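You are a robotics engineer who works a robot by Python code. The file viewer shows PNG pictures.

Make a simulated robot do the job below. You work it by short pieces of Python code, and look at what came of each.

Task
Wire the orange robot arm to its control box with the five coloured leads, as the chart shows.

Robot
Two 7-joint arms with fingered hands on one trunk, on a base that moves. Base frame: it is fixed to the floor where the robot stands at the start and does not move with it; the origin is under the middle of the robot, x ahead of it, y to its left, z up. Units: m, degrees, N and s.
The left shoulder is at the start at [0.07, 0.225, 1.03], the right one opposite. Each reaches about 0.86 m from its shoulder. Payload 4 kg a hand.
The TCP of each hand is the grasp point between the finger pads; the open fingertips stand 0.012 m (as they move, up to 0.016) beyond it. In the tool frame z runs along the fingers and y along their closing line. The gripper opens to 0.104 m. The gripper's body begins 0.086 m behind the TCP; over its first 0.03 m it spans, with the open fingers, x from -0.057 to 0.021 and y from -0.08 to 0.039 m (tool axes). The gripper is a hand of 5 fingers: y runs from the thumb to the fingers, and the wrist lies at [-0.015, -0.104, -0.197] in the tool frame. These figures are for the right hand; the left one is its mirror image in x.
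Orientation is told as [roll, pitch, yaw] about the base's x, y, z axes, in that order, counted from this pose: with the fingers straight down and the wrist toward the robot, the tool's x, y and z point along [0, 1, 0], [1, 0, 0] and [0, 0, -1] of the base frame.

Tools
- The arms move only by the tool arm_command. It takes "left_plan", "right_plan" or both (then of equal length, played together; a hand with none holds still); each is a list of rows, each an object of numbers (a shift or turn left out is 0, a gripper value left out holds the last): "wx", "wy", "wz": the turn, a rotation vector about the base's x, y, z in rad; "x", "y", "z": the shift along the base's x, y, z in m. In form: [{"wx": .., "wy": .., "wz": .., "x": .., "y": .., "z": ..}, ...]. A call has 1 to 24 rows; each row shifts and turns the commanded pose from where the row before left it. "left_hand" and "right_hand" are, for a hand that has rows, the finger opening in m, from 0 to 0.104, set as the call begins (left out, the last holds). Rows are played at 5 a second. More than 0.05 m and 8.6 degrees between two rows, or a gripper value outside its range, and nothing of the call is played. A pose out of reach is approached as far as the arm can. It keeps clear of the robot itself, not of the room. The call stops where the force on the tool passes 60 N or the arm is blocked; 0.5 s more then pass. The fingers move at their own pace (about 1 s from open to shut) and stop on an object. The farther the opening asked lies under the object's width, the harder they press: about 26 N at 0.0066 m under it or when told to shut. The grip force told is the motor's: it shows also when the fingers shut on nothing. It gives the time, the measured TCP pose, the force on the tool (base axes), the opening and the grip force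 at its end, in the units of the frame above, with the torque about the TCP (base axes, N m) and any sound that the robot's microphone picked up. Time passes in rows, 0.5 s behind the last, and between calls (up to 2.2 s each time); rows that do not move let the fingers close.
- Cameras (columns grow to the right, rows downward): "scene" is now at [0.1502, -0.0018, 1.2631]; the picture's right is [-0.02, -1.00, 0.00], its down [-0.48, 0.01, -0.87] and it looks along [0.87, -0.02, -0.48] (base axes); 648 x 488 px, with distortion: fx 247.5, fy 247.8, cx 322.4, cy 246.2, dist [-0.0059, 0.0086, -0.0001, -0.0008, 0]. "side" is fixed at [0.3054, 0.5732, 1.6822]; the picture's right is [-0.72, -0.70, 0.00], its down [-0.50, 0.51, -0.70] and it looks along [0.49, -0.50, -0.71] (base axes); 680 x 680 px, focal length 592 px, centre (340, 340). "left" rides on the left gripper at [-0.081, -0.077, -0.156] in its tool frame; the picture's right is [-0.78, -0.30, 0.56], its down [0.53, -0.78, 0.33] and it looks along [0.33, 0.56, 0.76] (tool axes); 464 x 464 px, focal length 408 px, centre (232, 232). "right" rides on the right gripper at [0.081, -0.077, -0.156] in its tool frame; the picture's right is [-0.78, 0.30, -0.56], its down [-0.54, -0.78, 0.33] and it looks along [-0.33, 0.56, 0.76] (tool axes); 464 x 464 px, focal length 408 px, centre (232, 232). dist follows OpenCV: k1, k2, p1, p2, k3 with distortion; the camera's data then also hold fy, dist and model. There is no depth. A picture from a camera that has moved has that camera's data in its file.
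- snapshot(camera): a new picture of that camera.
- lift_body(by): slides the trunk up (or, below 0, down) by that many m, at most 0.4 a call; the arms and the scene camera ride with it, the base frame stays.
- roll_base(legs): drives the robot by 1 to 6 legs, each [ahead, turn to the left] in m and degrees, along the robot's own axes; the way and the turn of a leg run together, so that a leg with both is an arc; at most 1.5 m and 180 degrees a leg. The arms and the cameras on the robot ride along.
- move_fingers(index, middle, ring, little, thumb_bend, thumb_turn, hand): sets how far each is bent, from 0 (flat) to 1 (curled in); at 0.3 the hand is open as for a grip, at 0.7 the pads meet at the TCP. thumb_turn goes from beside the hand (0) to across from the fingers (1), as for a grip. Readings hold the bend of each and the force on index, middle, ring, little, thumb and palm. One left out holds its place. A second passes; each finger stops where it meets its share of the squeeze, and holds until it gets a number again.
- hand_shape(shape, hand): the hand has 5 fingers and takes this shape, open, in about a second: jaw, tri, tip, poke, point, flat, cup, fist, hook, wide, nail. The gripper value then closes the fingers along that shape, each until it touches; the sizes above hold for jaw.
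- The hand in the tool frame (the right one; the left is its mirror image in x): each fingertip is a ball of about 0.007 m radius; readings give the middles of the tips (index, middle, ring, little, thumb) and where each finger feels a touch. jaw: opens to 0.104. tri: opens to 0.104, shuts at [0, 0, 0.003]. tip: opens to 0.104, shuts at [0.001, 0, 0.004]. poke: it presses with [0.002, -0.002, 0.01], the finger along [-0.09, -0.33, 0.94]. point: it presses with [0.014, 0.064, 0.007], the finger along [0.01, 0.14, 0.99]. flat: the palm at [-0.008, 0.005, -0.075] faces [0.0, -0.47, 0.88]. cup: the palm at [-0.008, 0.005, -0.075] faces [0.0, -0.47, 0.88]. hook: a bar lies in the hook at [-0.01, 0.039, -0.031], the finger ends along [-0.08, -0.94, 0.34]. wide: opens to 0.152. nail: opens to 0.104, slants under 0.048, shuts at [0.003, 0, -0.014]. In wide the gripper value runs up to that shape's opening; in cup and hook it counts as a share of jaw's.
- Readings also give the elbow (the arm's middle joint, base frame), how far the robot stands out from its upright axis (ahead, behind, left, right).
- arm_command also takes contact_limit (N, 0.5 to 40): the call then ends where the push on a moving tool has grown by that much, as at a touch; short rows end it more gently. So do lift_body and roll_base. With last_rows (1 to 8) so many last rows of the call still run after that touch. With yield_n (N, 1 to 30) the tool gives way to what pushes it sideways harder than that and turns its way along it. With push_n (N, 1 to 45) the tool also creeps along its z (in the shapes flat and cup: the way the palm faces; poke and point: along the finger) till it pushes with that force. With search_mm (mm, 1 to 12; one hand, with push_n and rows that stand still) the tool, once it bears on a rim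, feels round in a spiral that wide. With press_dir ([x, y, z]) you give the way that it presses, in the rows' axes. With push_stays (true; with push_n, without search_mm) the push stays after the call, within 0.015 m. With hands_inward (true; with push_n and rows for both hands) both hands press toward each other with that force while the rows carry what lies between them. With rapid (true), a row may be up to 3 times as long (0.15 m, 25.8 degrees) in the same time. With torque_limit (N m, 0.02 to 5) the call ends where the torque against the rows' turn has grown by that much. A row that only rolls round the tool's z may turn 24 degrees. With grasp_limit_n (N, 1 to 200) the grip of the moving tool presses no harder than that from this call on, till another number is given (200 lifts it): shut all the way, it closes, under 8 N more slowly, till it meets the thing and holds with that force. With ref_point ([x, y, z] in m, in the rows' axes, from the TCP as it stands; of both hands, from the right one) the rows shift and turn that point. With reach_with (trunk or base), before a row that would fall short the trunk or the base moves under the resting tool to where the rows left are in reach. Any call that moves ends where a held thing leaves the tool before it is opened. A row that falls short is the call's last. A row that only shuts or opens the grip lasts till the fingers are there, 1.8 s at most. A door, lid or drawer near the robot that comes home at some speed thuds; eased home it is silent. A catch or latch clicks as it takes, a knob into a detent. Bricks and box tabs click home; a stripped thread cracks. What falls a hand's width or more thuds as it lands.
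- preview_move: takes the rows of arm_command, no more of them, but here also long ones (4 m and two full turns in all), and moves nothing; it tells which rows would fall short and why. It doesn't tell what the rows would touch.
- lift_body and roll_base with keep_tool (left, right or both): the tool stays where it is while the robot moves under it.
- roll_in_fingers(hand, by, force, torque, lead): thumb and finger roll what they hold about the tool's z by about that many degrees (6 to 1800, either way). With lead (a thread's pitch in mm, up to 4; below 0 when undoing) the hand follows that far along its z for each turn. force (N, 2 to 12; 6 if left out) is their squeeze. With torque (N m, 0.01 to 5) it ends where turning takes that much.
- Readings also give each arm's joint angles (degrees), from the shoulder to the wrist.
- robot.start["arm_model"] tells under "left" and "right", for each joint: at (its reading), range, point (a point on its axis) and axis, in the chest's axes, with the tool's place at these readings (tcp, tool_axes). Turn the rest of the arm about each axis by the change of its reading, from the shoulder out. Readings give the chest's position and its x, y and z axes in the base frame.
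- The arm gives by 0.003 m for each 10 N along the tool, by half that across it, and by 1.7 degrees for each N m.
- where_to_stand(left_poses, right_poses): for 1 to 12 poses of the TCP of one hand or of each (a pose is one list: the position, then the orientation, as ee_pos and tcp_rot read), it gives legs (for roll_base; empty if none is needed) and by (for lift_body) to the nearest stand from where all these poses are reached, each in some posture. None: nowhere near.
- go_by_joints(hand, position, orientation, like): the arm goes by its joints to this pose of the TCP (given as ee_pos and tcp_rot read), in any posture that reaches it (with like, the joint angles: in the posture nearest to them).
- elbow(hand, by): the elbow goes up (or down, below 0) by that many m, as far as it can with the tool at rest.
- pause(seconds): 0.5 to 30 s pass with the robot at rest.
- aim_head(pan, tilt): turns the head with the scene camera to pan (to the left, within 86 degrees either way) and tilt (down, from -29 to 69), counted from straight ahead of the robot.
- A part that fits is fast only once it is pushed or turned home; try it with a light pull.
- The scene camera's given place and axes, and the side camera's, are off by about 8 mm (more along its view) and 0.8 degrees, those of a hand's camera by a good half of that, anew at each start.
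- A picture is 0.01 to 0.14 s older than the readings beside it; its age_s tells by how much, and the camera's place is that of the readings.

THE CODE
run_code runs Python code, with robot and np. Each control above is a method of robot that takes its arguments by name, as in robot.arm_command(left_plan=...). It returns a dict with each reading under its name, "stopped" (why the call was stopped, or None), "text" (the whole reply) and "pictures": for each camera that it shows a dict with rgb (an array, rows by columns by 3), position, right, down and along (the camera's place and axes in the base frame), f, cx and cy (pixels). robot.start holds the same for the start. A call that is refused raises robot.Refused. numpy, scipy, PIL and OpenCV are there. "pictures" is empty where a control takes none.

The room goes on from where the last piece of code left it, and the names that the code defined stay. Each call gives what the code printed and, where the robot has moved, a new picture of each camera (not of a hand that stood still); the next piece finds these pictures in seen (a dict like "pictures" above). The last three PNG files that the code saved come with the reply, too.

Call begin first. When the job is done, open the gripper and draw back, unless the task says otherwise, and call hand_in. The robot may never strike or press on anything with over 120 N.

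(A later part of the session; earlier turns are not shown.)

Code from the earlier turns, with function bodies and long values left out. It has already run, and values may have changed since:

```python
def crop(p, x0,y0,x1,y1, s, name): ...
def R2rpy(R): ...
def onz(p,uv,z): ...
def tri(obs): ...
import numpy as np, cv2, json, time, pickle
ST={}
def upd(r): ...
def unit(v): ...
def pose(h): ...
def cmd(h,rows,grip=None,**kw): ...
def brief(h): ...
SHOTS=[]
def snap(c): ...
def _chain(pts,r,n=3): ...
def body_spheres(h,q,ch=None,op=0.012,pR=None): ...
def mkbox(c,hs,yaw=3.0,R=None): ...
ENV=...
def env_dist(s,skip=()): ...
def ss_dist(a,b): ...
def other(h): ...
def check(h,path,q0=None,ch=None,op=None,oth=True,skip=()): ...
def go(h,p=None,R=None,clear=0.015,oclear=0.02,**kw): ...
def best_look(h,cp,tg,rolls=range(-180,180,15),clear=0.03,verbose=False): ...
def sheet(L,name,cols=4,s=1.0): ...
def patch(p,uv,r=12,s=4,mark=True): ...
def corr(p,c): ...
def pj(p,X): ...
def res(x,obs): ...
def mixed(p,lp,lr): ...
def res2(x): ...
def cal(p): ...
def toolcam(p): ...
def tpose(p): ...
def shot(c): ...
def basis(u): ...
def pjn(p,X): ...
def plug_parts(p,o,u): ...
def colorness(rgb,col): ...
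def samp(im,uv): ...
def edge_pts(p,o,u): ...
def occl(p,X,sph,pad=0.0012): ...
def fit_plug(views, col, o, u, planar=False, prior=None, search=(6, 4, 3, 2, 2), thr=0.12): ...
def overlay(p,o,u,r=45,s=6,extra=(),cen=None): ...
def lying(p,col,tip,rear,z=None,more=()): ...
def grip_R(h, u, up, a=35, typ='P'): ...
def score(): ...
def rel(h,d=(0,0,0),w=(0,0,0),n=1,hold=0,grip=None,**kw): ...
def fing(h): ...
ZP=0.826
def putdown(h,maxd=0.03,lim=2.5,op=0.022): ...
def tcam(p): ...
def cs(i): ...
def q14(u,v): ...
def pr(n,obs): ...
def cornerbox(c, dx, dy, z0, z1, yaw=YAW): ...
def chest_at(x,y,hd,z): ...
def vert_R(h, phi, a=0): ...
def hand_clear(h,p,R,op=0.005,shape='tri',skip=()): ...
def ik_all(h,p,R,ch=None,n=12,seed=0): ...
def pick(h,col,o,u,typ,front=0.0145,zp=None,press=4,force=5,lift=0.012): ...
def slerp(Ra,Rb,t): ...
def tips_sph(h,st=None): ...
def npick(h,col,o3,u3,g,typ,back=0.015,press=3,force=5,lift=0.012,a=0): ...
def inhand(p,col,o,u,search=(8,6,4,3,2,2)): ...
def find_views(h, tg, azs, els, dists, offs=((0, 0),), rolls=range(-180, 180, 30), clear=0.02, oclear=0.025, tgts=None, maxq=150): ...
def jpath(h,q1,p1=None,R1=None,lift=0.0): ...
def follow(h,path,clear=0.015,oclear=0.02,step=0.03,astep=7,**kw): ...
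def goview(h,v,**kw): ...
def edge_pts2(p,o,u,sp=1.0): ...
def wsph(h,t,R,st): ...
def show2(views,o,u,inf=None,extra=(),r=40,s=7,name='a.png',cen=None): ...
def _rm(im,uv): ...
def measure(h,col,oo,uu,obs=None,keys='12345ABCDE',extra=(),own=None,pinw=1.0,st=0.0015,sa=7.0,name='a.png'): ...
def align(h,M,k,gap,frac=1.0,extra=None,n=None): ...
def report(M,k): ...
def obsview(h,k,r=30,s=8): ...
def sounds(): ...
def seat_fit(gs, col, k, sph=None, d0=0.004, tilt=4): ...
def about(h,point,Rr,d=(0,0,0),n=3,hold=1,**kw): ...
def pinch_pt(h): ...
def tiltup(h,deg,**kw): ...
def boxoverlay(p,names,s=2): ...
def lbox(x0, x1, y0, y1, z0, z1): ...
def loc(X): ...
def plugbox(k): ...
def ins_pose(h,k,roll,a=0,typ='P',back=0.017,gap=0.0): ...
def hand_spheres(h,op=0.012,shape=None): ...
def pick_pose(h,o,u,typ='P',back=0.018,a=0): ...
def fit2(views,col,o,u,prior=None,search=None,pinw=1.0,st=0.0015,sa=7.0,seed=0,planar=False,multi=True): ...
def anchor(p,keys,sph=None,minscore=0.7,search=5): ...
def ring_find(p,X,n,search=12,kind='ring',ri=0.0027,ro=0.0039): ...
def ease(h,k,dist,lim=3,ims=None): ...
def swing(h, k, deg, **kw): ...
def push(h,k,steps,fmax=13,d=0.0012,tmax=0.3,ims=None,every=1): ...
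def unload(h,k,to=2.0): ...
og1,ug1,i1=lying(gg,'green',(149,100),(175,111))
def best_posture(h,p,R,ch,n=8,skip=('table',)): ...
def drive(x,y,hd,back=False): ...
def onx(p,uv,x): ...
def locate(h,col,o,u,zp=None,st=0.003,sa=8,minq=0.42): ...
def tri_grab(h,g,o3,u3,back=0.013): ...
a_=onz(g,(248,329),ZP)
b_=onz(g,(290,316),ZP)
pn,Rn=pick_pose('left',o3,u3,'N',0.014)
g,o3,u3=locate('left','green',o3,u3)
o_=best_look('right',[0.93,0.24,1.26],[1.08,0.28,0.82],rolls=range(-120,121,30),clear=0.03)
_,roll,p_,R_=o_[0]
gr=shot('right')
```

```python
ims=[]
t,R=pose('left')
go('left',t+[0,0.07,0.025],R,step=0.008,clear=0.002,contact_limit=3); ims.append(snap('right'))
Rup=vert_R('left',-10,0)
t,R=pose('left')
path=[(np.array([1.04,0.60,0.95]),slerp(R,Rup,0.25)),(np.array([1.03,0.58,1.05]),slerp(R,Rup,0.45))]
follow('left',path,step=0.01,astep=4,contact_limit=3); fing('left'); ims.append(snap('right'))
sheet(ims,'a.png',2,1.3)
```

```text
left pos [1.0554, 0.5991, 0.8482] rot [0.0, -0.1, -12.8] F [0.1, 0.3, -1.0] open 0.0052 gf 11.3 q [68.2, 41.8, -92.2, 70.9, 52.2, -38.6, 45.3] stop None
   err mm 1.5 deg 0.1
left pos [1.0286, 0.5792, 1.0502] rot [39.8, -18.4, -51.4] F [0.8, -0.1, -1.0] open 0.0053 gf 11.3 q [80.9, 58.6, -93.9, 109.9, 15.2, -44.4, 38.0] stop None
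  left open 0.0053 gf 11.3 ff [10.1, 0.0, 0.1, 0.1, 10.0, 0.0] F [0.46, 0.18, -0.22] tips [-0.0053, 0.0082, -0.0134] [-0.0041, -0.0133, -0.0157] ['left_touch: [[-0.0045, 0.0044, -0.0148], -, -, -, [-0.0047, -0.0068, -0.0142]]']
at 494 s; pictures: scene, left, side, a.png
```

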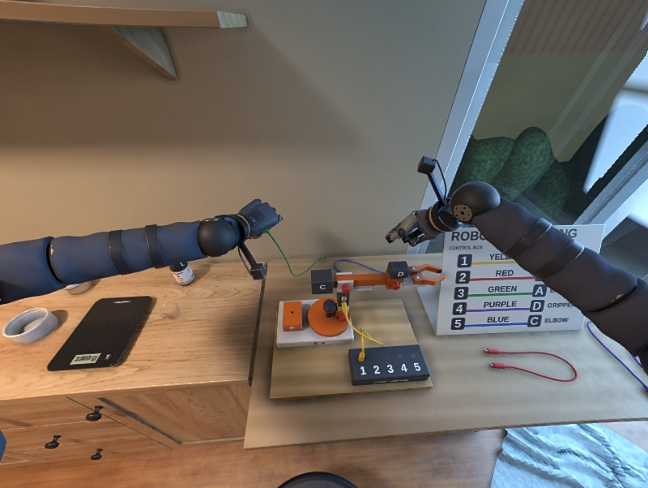

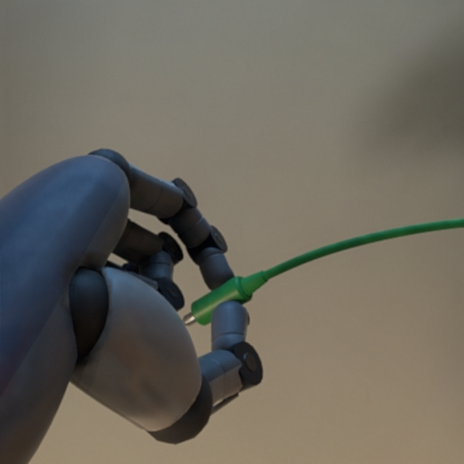

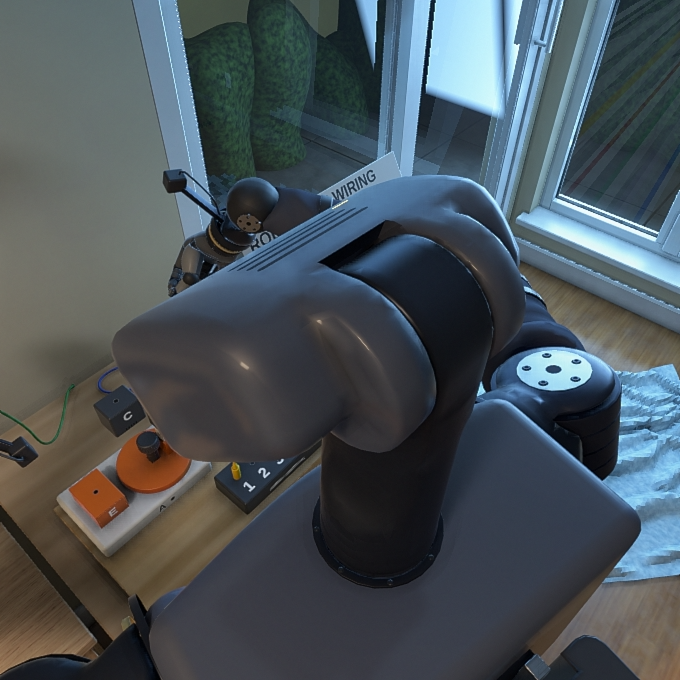

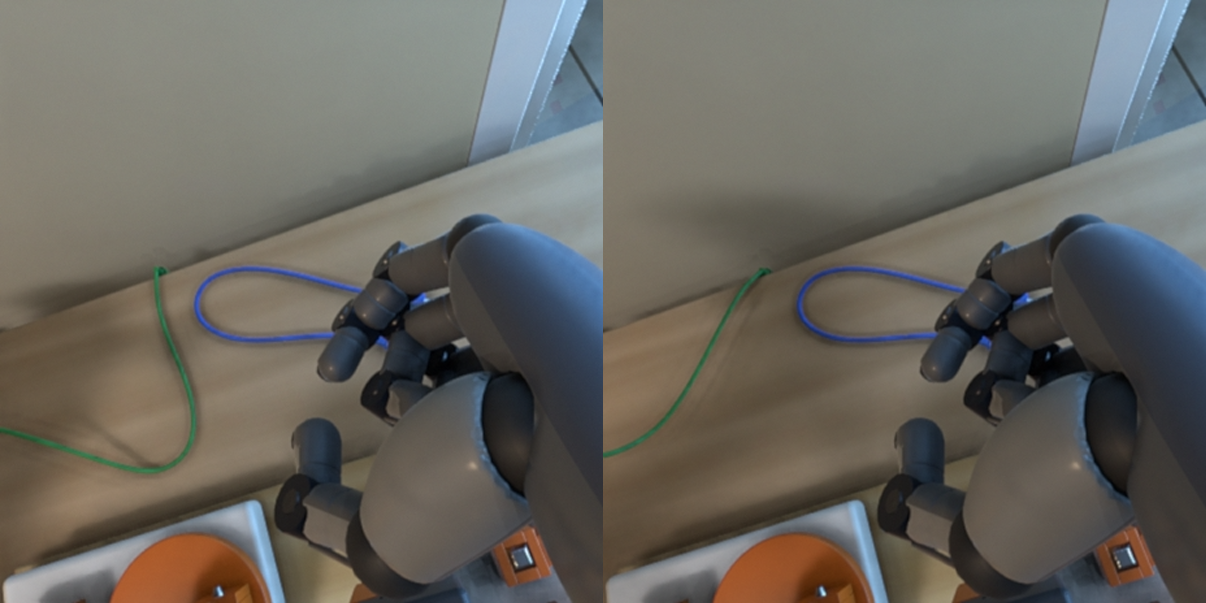

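```python
import inspect
print(brief('left')); print(brief('right'))
for c in ['scene','side','left','right']:
    g=shot(c)
    print(c, g.get('id') if isinstance(g,dict) else g)
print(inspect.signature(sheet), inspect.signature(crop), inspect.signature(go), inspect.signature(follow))
import os
print(sorted(os.listdir('.'))[:80])
```

```text
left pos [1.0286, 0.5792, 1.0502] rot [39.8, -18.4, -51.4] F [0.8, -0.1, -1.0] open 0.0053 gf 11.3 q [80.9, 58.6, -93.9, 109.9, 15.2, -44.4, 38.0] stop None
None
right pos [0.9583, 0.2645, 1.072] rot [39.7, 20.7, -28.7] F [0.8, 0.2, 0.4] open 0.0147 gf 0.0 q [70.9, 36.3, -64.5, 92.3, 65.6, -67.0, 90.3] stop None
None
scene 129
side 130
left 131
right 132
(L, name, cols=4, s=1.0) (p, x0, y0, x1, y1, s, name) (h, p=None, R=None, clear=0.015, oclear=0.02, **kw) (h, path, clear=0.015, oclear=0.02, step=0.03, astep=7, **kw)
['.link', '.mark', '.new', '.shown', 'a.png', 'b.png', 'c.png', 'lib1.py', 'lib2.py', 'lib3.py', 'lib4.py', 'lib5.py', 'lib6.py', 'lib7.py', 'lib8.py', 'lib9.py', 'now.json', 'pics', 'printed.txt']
at 495 s; pictures: none, as the robot has not moved
```

```python
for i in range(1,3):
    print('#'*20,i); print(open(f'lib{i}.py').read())
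from PIL import Image
Image.fromarray(np.asarray(cs(129)['rgb'])).save('a.png')
Image.fromarray(np.asarray(cs(130)['rgb'])).save('b.png')
Image.fromarray(np.hstack([np.asarray(cs(131)['rgb']),np.asarray(cs(132)['rgb'])])).save('c.png')
```

```text
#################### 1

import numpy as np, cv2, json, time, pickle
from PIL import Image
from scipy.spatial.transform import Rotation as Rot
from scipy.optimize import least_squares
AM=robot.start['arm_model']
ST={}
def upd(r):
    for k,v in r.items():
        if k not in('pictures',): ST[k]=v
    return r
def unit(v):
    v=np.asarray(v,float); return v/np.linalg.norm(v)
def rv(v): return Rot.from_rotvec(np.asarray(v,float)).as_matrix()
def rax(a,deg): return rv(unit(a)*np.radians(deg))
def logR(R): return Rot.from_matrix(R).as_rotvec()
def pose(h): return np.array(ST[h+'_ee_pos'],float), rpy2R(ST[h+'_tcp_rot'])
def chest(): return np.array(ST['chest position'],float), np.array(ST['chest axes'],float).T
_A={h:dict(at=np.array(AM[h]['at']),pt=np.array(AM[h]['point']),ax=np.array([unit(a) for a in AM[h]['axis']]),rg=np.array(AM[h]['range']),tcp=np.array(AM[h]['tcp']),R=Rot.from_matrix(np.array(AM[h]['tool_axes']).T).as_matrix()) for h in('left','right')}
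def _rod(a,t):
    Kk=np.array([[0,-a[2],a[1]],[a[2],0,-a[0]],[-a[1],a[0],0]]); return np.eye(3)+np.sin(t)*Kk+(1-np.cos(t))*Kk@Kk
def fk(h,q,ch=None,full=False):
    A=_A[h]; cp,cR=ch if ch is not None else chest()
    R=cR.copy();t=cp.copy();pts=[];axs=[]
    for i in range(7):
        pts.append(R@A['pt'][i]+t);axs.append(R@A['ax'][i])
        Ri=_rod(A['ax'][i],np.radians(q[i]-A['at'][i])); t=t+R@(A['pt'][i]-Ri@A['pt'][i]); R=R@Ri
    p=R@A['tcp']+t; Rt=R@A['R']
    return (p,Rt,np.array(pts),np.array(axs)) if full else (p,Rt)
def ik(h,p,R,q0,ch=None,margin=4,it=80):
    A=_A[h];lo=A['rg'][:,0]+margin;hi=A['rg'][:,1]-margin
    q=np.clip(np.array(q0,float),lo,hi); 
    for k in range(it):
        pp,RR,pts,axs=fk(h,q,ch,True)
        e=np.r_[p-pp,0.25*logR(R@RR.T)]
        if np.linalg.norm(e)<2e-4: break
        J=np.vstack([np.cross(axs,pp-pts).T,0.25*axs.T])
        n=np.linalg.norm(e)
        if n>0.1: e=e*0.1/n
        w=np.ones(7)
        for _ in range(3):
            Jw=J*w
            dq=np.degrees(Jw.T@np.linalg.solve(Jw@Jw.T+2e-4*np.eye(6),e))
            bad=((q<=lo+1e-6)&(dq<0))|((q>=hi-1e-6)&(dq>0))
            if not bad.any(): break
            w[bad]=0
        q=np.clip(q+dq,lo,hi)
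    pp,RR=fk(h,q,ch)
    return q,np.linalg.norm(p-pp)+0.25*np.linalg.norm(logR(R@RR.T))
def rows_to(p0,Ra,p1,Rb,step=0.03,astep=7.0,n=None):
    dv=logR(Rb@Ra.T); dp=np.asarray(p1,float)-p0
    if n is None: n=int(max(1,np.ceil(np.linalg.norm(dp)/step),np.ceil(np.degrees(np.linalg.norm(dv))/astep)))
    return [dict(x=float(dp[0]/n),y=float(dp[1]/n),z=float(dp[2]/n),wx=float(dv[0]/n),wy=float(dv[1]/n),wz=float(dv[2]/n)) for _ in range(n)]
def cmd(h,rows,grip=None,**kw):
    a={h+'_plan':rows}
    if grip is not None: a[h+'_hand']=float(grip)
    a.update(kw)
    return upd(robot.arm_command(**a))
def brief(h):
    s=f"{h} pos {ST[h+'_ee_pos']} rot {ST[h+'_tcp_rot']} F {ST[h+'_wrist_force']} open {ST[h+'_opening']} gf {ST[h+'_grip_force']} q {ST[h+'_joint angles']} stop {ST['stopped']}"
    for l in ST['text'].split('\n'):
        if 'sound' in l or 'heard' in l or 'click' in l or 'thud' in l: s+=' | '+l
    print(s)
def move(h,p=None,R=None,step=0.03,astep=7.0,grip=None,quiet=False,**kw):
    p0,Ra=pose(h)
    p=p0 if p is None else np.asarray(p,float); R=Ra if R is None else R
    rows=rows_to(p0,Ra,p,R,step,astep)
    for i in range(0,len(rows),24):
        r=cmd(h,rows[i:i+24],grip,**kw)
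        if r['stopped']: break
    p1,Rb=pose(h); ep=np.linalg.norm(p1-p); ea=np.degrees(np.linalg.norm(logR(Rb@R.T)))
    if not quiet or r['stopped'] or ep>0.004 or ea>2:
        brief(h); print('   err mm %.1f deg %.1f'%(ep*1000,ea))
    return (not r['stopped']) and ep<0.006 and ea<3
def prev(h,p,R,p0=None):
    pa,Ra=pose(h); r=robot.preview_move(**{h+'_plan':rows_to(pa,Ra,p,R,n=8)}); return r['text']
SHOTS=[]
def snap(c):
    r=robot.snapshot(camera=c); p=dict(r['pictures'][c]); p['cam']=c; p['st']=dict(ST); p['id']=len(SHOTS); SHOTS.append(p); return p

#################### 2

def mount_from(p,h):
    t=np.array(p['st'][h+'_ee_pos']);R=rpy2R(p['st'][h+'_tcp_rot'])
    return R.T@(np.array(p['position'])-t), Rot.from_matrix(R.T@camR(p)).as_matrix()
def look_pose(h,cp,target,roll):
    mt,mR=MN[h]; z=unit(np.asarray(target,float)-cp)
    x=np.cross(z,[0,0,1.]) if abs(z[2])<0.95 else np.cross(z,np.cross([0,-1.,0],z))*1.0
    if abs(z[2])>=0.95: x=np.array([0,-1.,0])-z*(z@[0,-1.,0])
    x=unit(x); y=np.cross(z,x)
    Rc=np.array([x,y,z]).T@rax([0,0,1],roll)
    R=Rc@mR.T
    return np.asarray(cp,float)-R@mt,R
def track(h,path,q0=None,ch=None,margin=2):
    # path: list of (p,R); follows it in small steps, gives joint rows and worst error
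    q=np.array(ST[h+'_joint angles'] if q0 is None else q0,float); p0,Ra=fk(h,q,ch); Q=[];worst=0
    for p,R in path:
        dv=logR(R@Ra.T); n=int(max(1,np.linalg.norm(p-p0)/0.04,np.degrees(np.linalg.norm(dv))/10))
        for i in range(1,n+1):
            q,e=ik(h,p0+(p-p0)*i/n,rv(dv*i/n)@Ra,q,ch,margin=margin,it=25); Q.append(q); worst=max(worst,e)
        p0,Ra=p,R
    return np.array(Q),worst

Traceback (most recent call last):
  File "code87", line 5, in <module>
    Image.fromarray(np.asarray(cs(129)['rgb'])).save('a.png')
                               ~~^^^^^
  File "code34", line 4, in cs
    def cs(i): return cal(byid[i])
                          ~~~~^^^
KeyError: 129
at 495 s; pictures: none, as the robot has not moved
```

```python
print(os.getcwd())
gs=[shot(c) for c in ['scene','side','left','right']]
Image.fromarray(np.asarray(gs[0]['rgb'])).resize((1296,976),Image.LANCZOS).save('a.png')
Image.fromarray(np.asarray(gs[1]['rgb'])).save('b.png')
Image.fromarray(np.hstack([np.asarray(gs[2]['rgb']),np.asarray(gs[3]['rgb'])])).resize((1392,696),Image.LANCZOS).save('c.png')
for k,v in ENV.items(): print(k,[np.round(a,3).tolist() if hasattr(a,'__len__') else a for a in v] if isinstance(v,(tuple,list)) else v)
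```

```text
/workdir/runs/start0
table [[0.904, 0.102, 0.802], [0.28, 0.5, 0.017], [[0.998, -0.06, 0.0], [0.06, 0.998, 0.0], [0.0, 0.0, 1.0]]]
cab [[0.951, 1.219, 0.4], [0.25, 0.598, 0.4], [[0.998, -0.06, 0.0], [0.06, 0.998, 0.0], [0.0, 0.0, 1.0]]]
board [[0.812, 0.361, 0.83], [0.123, 0.189, 0.01], [[0.998, -0.06, 0.0], [0.06, 0.998, 0.0], [0.0, 0.0, 1.0]]]
box [[0.743, 0.266, 0.857], [0.036, 0.089, 0.017], [[0.998, -0.06, 0.0], [0.06, 0.998, 0.0], [0.0, 0.0, 1.0]]]
base [[0.863, 0.45, 0.854], [0.066, 0.101, 0.014], [[0.998, -0.06, 0.0], [0.06, 0.998, 0.0], [0.0, 0.0, 1.0]]]
turn [[0.865, 0.405, 0.875], [0.056, 0.056, 0.007], [[0.998, -0.06, 0.0], [0.06, 0.998, 0.0], [0.0, 0.0, 1.0]]]
knob [[0.865, 0.406, 0.909], [0.016, 0.016, 0.024], [[0.998, -0.06, 0.0], [0.06, 0.998, 0.0], [0.0, 0.0, 1.0]]]
batt [[0.859, 0.501, 0.886], [0.035, 0.025, 0.018], [[0.998, -0.06, 0.0], [0.06, 0.998, 0.0], [0.0, 0.0, 1.0]]]
column [[0.868, 0.371, 0.942], [0.017, 0.014, 0.057], [[0.998, -0.06, 0.0], [0.06, 0.998, 0.0], [0.0, 0.0, 1.0]]]
redlow [[0.846, 0.37, 0.898], [0.004, 0.008, 0.008], [[0.998, -0.06, 0.0], [0.06, 0.998, 0.0], [0.0, 0.0, 1.0]]]
redhigh [[0.845, 0.37, 1.02], [0.006, 0.009, 0.009], [[0.998, -0.06, 0.0], [0.06, 0.998, 0.0], [0.0, 0.0, 1.0]]]
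C [[0.864, 0.425, 1.022], [0.022, 0.024, 0.022], [[0.998, -0.06, 0.0], [0.06, 0.998, 0.0], [0.0, 0.0, 1.0]]]
fore [[0.87, 0.317, 1.02], [0.01, 0.085, 0.012], [[0.998, -0.06, 0.0], [0.06, 0.998, 0.0], [0.0, 0.0, 1.0]]]
D [[0.874, 0.25, 1.034], [0.017, 0.018, 0.029], [[0.998, -0.06, 0.0], [0.06, 0.998, 0.0], [0.0, 0.0, 1.0]]]
chart [[0.916, -0.1, 0.955], [0.006, 0.215, 0.155], [[0.877, -0.061, 0.476], [0.054, 0.998, 0.029], [-0.477, 0.0, 0.879]]]
chartback [[1.03, -0.085, 0.9], [0.07, 0.215, 0.1], [[0.998, -0.061, 0.0], [0.061, 0.998, 0.0], [0.0, 0.0, 1.0]]]
wall [[1.27, 0.3, 1.2], [0.1, 1.5, 1.2], [[0.998, -0.06, 0.0], [0.06, 0.998, 0.0], [0.0, 0.0, 1.0]]]
bottle [[1.045, 0.905, 0.87], [0.035, 0.035, 0.075], [[0.999, -0.052, 0.0], [0.052, 0.999, 0.0], [0.0, 0.0, 1.0]]]
shelf [[0.94, 0.099, 0.395], [0.225, 0.415, 0.395], [[0.998, -0.06, 0.0], [0.06, 0.998, 0.0], [0.0, 0.0, 1.0]]]
bracket [[0.868, 0.371, 1.016], [0.017, 0.018, 0.018], [[0.998, -0.06, 0.0], [0.06, 0.998, 0.0], [0.0, 0.0, 1.0]]]
plate [[0.869, 0.347, 1.002], [0.017, 0.042, 0.004], [[0.998, -0.06, 0.0], [0.06, 0.998, 0.0], [0.0, 0.0, 1.0]]]
Dred [[0.852, 0.249, 1.021], [0.006, 0.01, 0.01], [[0.998, -0.06, 0.0], [0.06, 0.998, 0.0], [0.0, 0.0, 1.0]]]
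grip [[0.878, 0.184, 1.024], [0.03, 0.047, 0.014], [[0.998, -0.06, 0.0], [0.06, 0.998, 0.0], [0.0, 0.0, 1.0]]]
p1 [[0.748, 0.331, 0.896], [0.006, 0.006, 0.022], [[0.998, -0.06, 0.0], [0.06, 0.998, 0.0], [0.0, 0.0, 1.0]]]
ycable [[0.765, 0.28, 0.93], [0.035, 0.06, 0.035], [[0.999, -0.052, 0.0], [0.052, 0.999, 0.0], [0.0, 0.0, 1.0]]]
pB [[0.829, 0.369, 0.955], [0.022, 0.006, 0.006], [[0.998, -0.06, 0.0], [0.06, 0.998, 0.0], [0.0, 0.0, 1.0]]]
glass [[0.922, 0.908, 0.83], [0.03, 0.03, 0.04], [[0.999, -0.052, 0.0], [0.052, 0.999, 0.0], [0.0, 0.0, 1.0]]]
wshelf [[1.045, 1.17, 1.475], [0.125, 0.62, 0.035], [[1.0, 0.0, 0.0], [0.0, 1.0, 0.0], [0.0, 0.0, 1.0]]]
wbracket [[1.08, 0.755, 1.41], [0.09, 0.025, 0.05], [[1.0, 0.0, 0.0], [0.0, 1.0, 0.0], [0.0, 0.0, 1.0]]]
at 495 s; pictures: a.png, b.png, c.png
```

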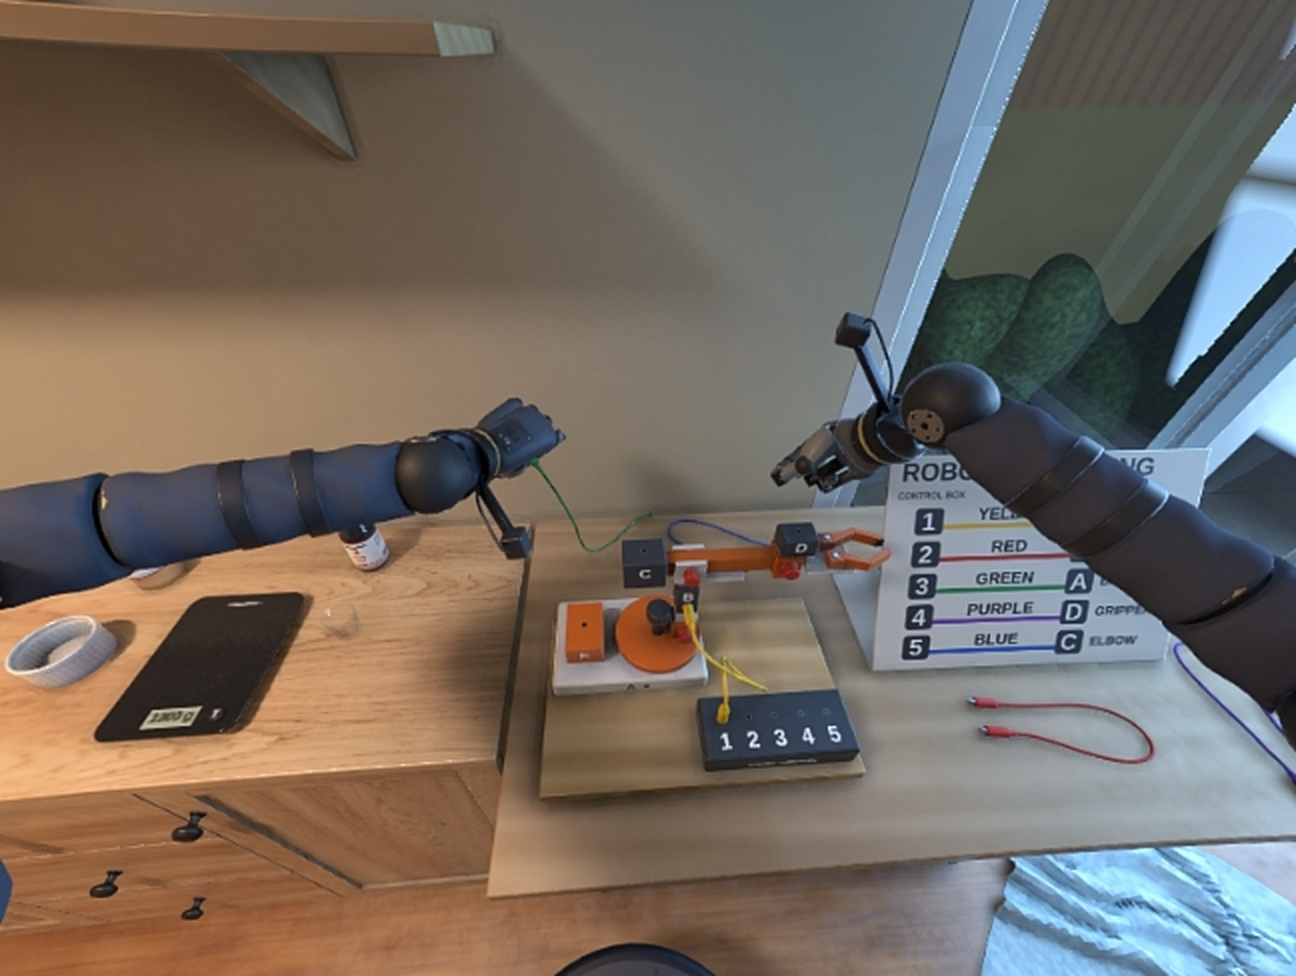

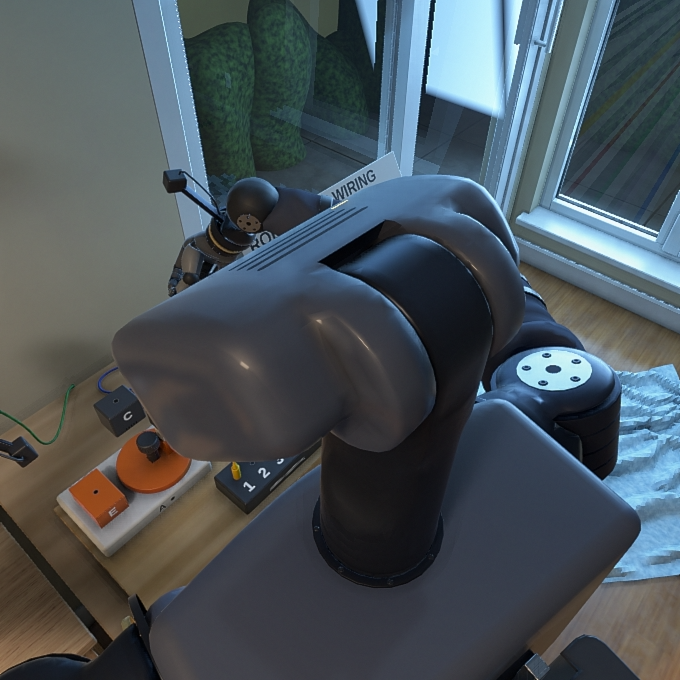

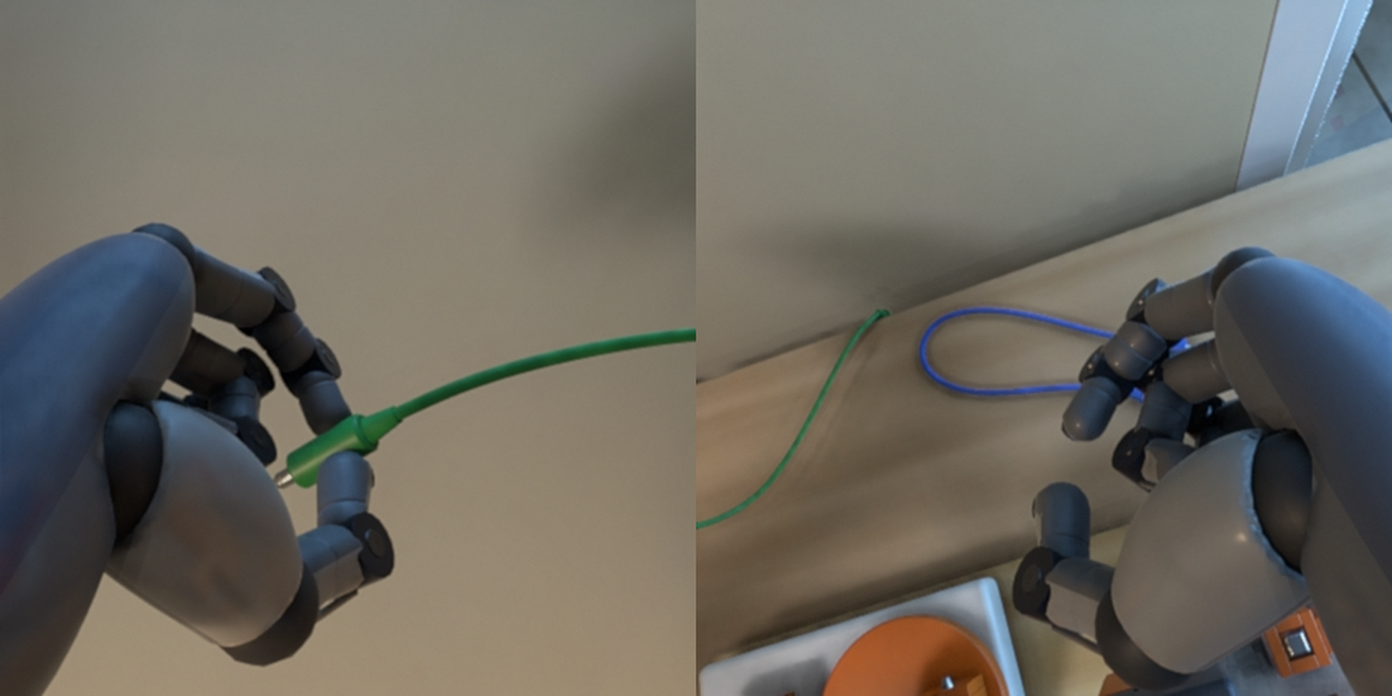

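```python
for h,typ,back in [('left','N',0.0115),('left','P',0.017),('right','N',0.012),('right','P',0.017)]:
    best=[]
    for roll in range(-40,41,5):
        for a in (-15,-10,-5,0,5,10,20):
            p,R=ins_pose(h,'A',roll,a,typ,back); c=hand_clear(h,p,R,0.005,'nail',skip=('ycable',)); best.append((c[0],c[1],roll,a))
    best.sort(reverse=True); print(h,typ,best[:4])
p0,Ra=pose('left'); Rup=vert_R('left',-10,0)
print(R2rpy(Rup), Rup@[1,0,0])
for P,f in [([1.05,0.52,1.12],0.3),([1.06,0.49,1.18],0.6),([1.06,0.48,1.25],1.0),([1.0,0.52,1.29],1.0)]:
    R=slerp(Ra,Rup,f); print(P,check('left',[(np.array(P),R)]))
```

```text
left N [(-0.0064, 'turn:42', -10, 20), (-0.0064, 'turn:39', -5, 20), (-0.0067, 'turn:42', -15, 20), (-0.0072, 'turn:42', -20, 20)]
left P [(0.0073, 'base:8', 5, 20), (0.0073, 'base:8', 0, 20), (0.0043, 'p1:68', 10, 20), (0.0035, 'p1:67', 20, -5)]
right N [(-0.0061, 'turn:42', 10, 20), (-0.0064, 'turn:42', 15, 20), (-0.0064, 'turn:39', 5, 20), (-0.0068, 'turn:42', 20, 20)]
right P [(0.0073, 'base:8', 0, 20), (0.0073, 'base:8', -5, 20), (0.0071, 'board:21', -10, 20), (0.0069, 'base:7', -10, 10)]
[  90.    0. -100.] [0. 0. 1.]
[1.05, 0.52, 1.12] {'ik': np.float64(0.0001), 'env': 0.0812, 'what': 'C:75', 'other': 0.211, 'q': array([ 86.,  53., -94., 109.,   9., -41.,  29.])}
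[1.06, 0.49, 1.18] {'ik': np.float64(0.0), 'env': 0.0893, 'what': 'C:75', 'other': 0.202, 'q': array([ 91.,  52., -95., 107.,   3., -31.,  20.])}
[1.06, 0.48, 1.25] {'ik': np.float64(0.0001), 'env': 0.0958, 'what': 'C:75', 'other': 0.193, 'q': array([ 96.,  55., -96., 103.,  -7., -11.,  10.])}
[1.0, 0.52, 1.29] {'ik': np.float64(0.0002), 'env': 0.0973, 'what': 'wshelf:64', 'other': 0.213, 'q': array([ 108.,   66., -103.,  116.,   11.,  -12.,   -2.])}
at 495 s; pictures: none, as the robot has not moved
```

```python
def views3(cams=('scene','right'),name='c.png'):
    gs=[shot(c) for c in cams]; ims=[cv2.resize(np.asarray(g['rgb']),(int(g['rgb'].shape[1]*700/g['rgb'].shape[0]),700),interpolation=cv2.INTER_CUBIC) for g in gs]
    Image.fromarray(np.hstack(ims)).save(name); print('shots',[g['id'] for g in gs]); return gs
p0,Ra=pose('left')
follow('left',[(np.array([1.05,0.52,1.12]),slerp(Ra,Rup,0.3))],step=0.01,astep=3,contact_limit=3)
views3(name='a.png')
follow('left',[(np.array([1.06,0.49,1.17]),slerp(Ra,Rup,0.6))],step=0.01,astep=3,contact_limit=3)
views3(name='b.png')
```

```text
left pos [1.051, 0.5215, 1.1223] rot [56.7, -17.8, -67.6] F [0.0, -0.9, 0.3] open 0.0053 gf 10.9 q [87.4, 52.7, -95.1, 108.5, 9.5, -41.5, 29.3] stop None
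shots [137, 138]
left pos [1.0607, 0.4885, 1.169] rot [72.1, -12.2, -83.2] F [-0.5, 0.3, 0.6] open 0.0053 gf 11.1 q [89.9, 51.6, -95.5, 106.5, 1.9, -31.3, 20.4] stop None
shots [139, 140]
at 503 s; pictures: scene, left, side, a.png, b.png
```

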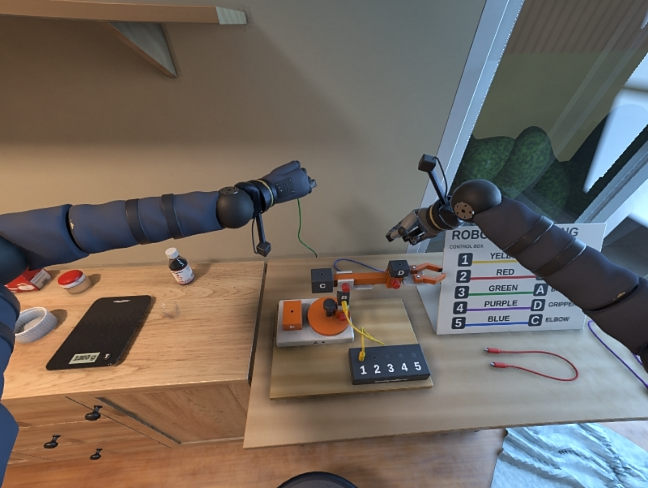

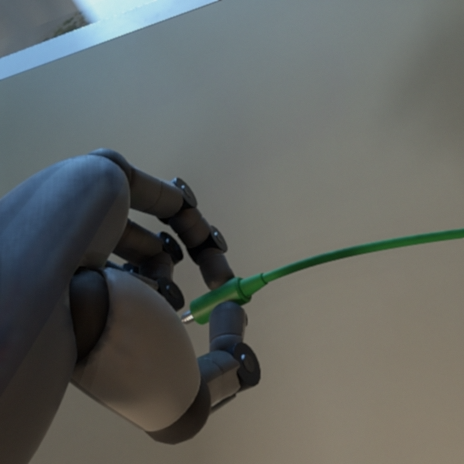

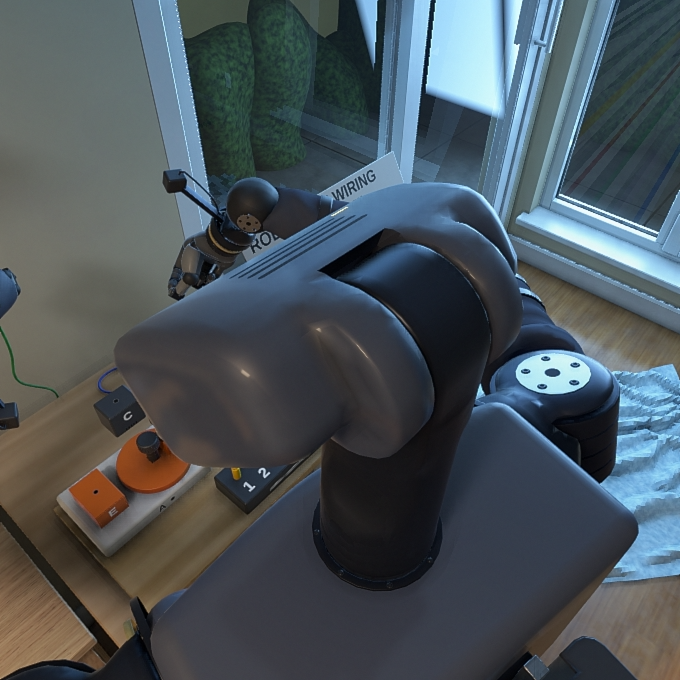

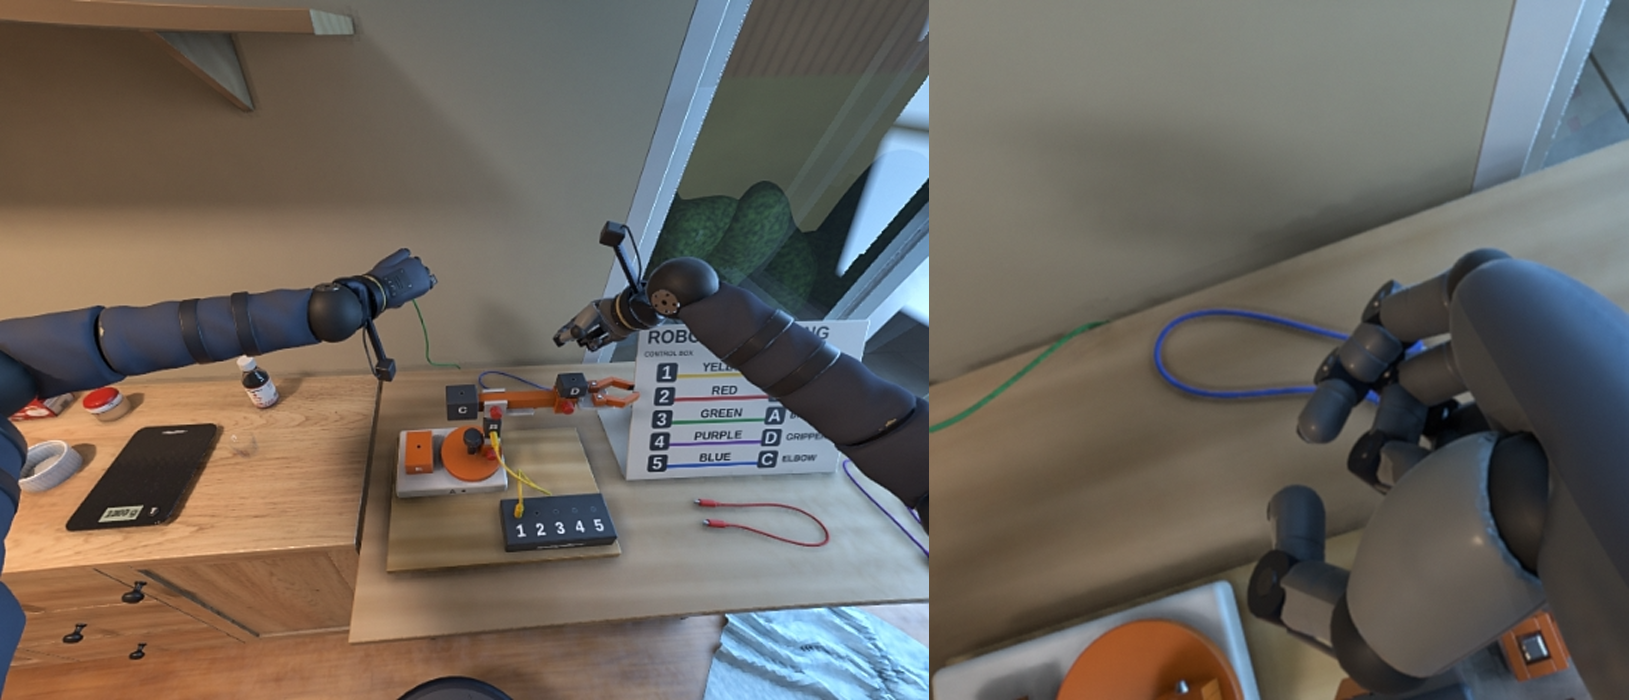

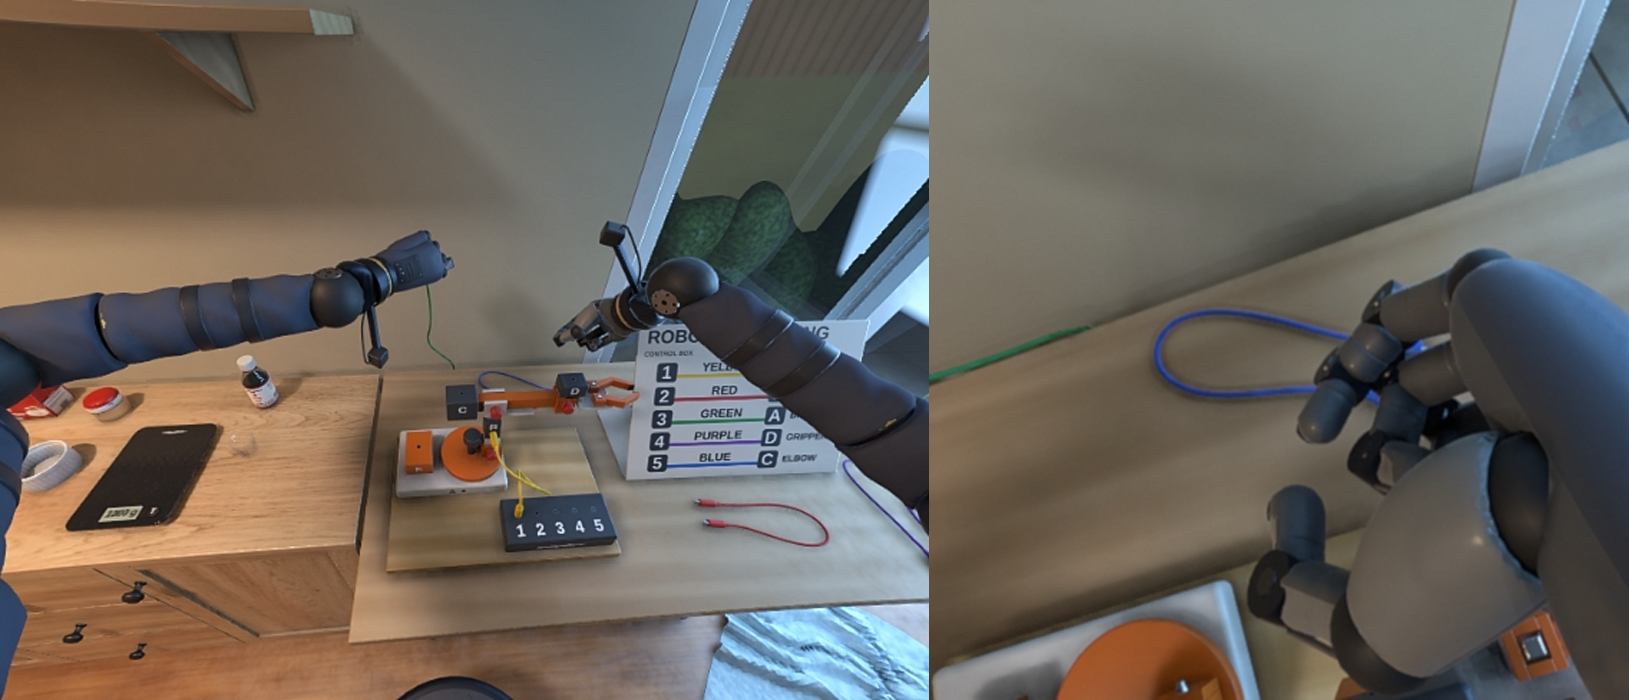

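```python
follow('left',[(np.array([1.07,0.48,1.23]),slerp(Ra,Rup,0.9))],step=0.01,astep=3,contact_limit=2.5)
views3(name='a.png')
follow('left',[(np.array([1.07,0.48,1.28]),Rup)],step=0.01,astep=3,contact_limit=2.5)
views3(name='b.png')
```

```text
left pos [1.0693, 0.4818, 1.2282] rot [86.0, -3.2, -96.4] F [0.6, 0.5, -0.7] open 0.0053 gf 10.7 q [94.6, 53.0, -96.1, 102.3, -3.8, -15.5, 11.5] stop None
shots [141, 142]
left pos [1.0699, 0.4797, 1.2808] rot [90.1, -0.3, -99.6] F [-0.4, 1.1, -1.1] open 0.0053 gf 11.0 q [103.8, 52.9, -100.7, 100.3, 0.1, -9.8, 8.5] stop None
shots [143, 144]
at 511 s; pictures: scene, left, side, a.png, b.png
```

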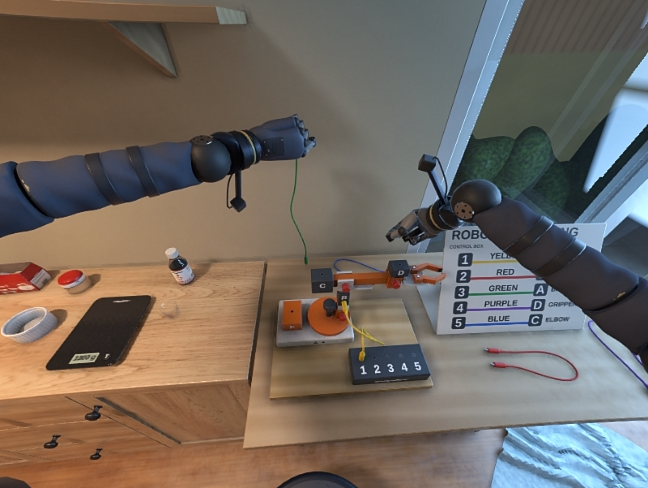

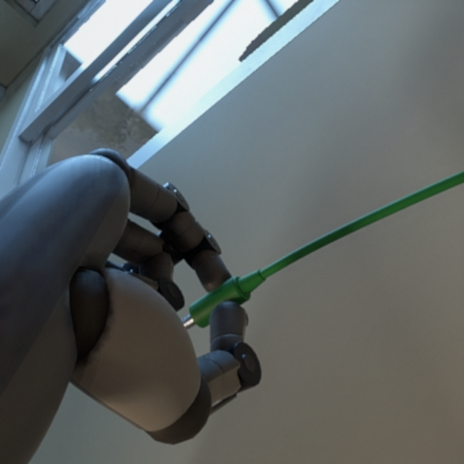

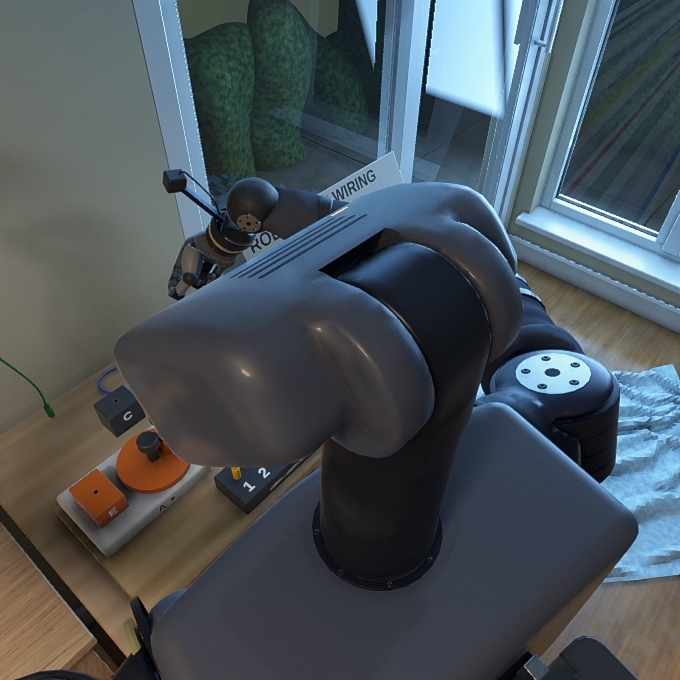

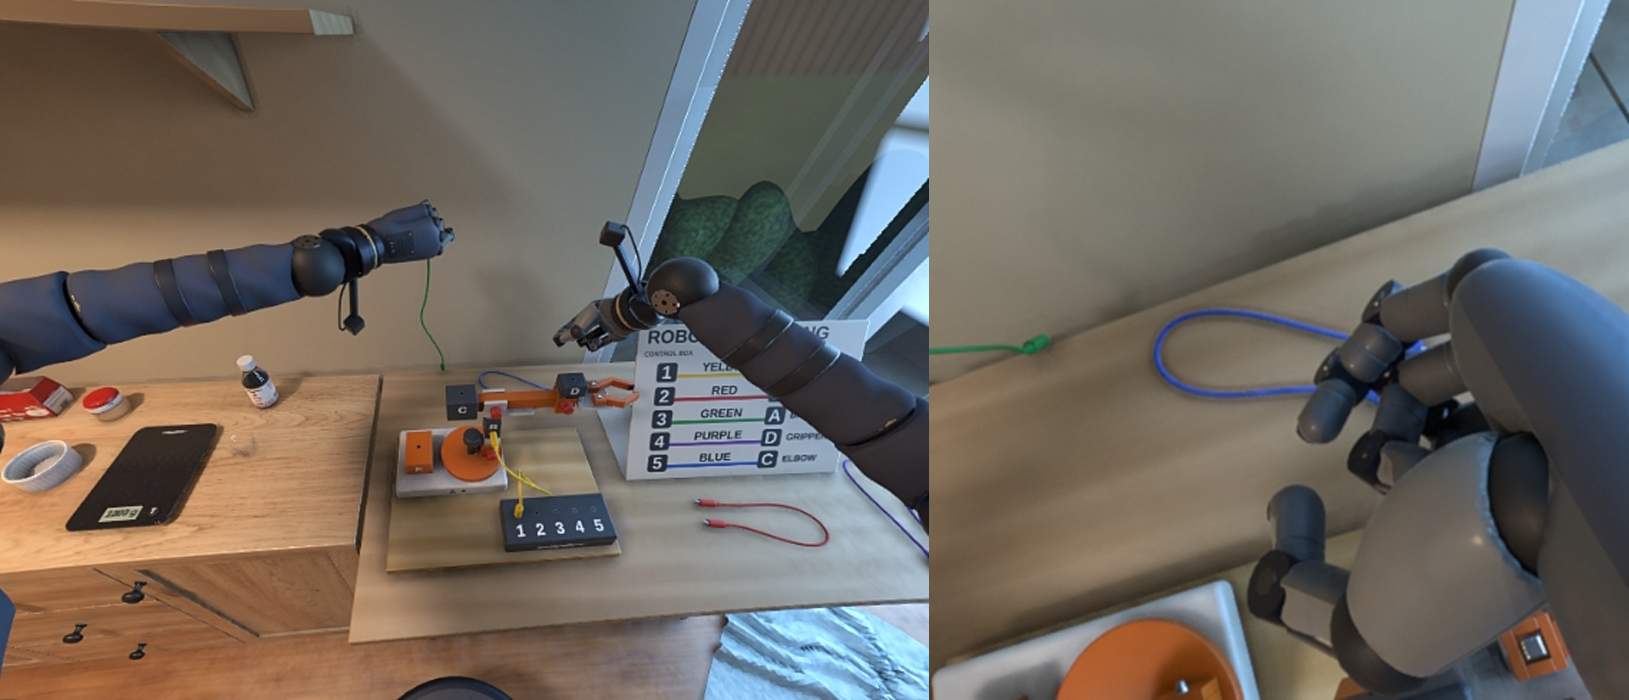

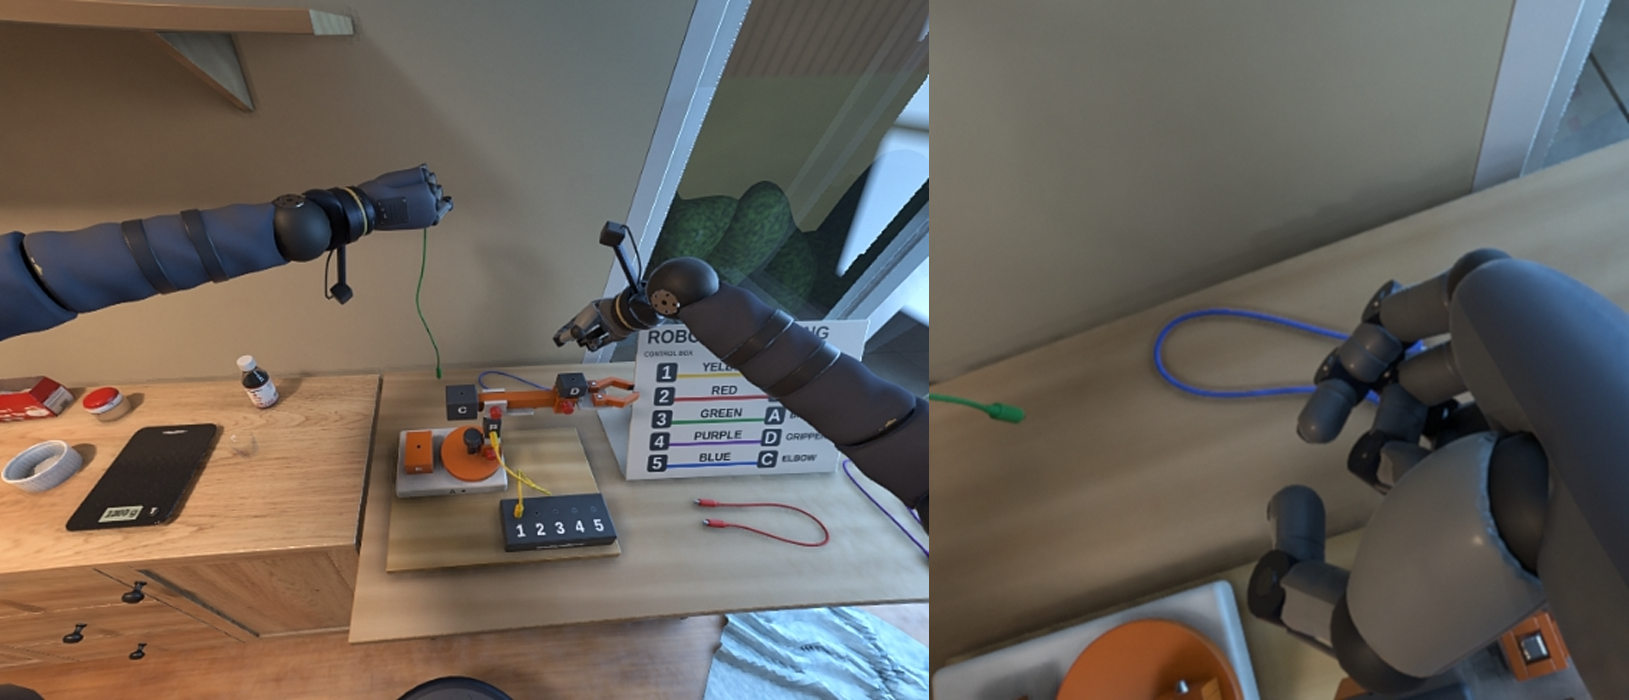

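```python
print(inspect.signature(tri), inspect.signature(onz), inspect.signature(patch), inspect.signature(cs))
def S(i): return cal(SHOTS[i]) if SHOTS[i]['id']==i else None
gS=shot('scene'); gR=shot('right'); gD=shot('side')
sheet([patch(gS,(305,255),25,8),patch(gR,(50,272),25,8),patch(gD,(48,410),25,8)],'a.png',3)
try: print(tri([(gS,(306,264)),(gR,(63,276))]))
except Exception as e: print(e)
print(ST['robot x, y, heading'],ST['chest position'],ST['stands out'])
```

```text
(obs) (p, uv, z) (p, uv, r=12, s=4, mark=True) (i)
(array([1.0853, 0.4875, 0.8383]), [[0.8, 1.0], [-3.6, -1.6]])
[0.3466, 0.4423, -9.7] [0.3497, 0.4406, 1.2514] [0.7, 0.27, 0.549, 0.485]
at 512 s; pictures: a.png
```

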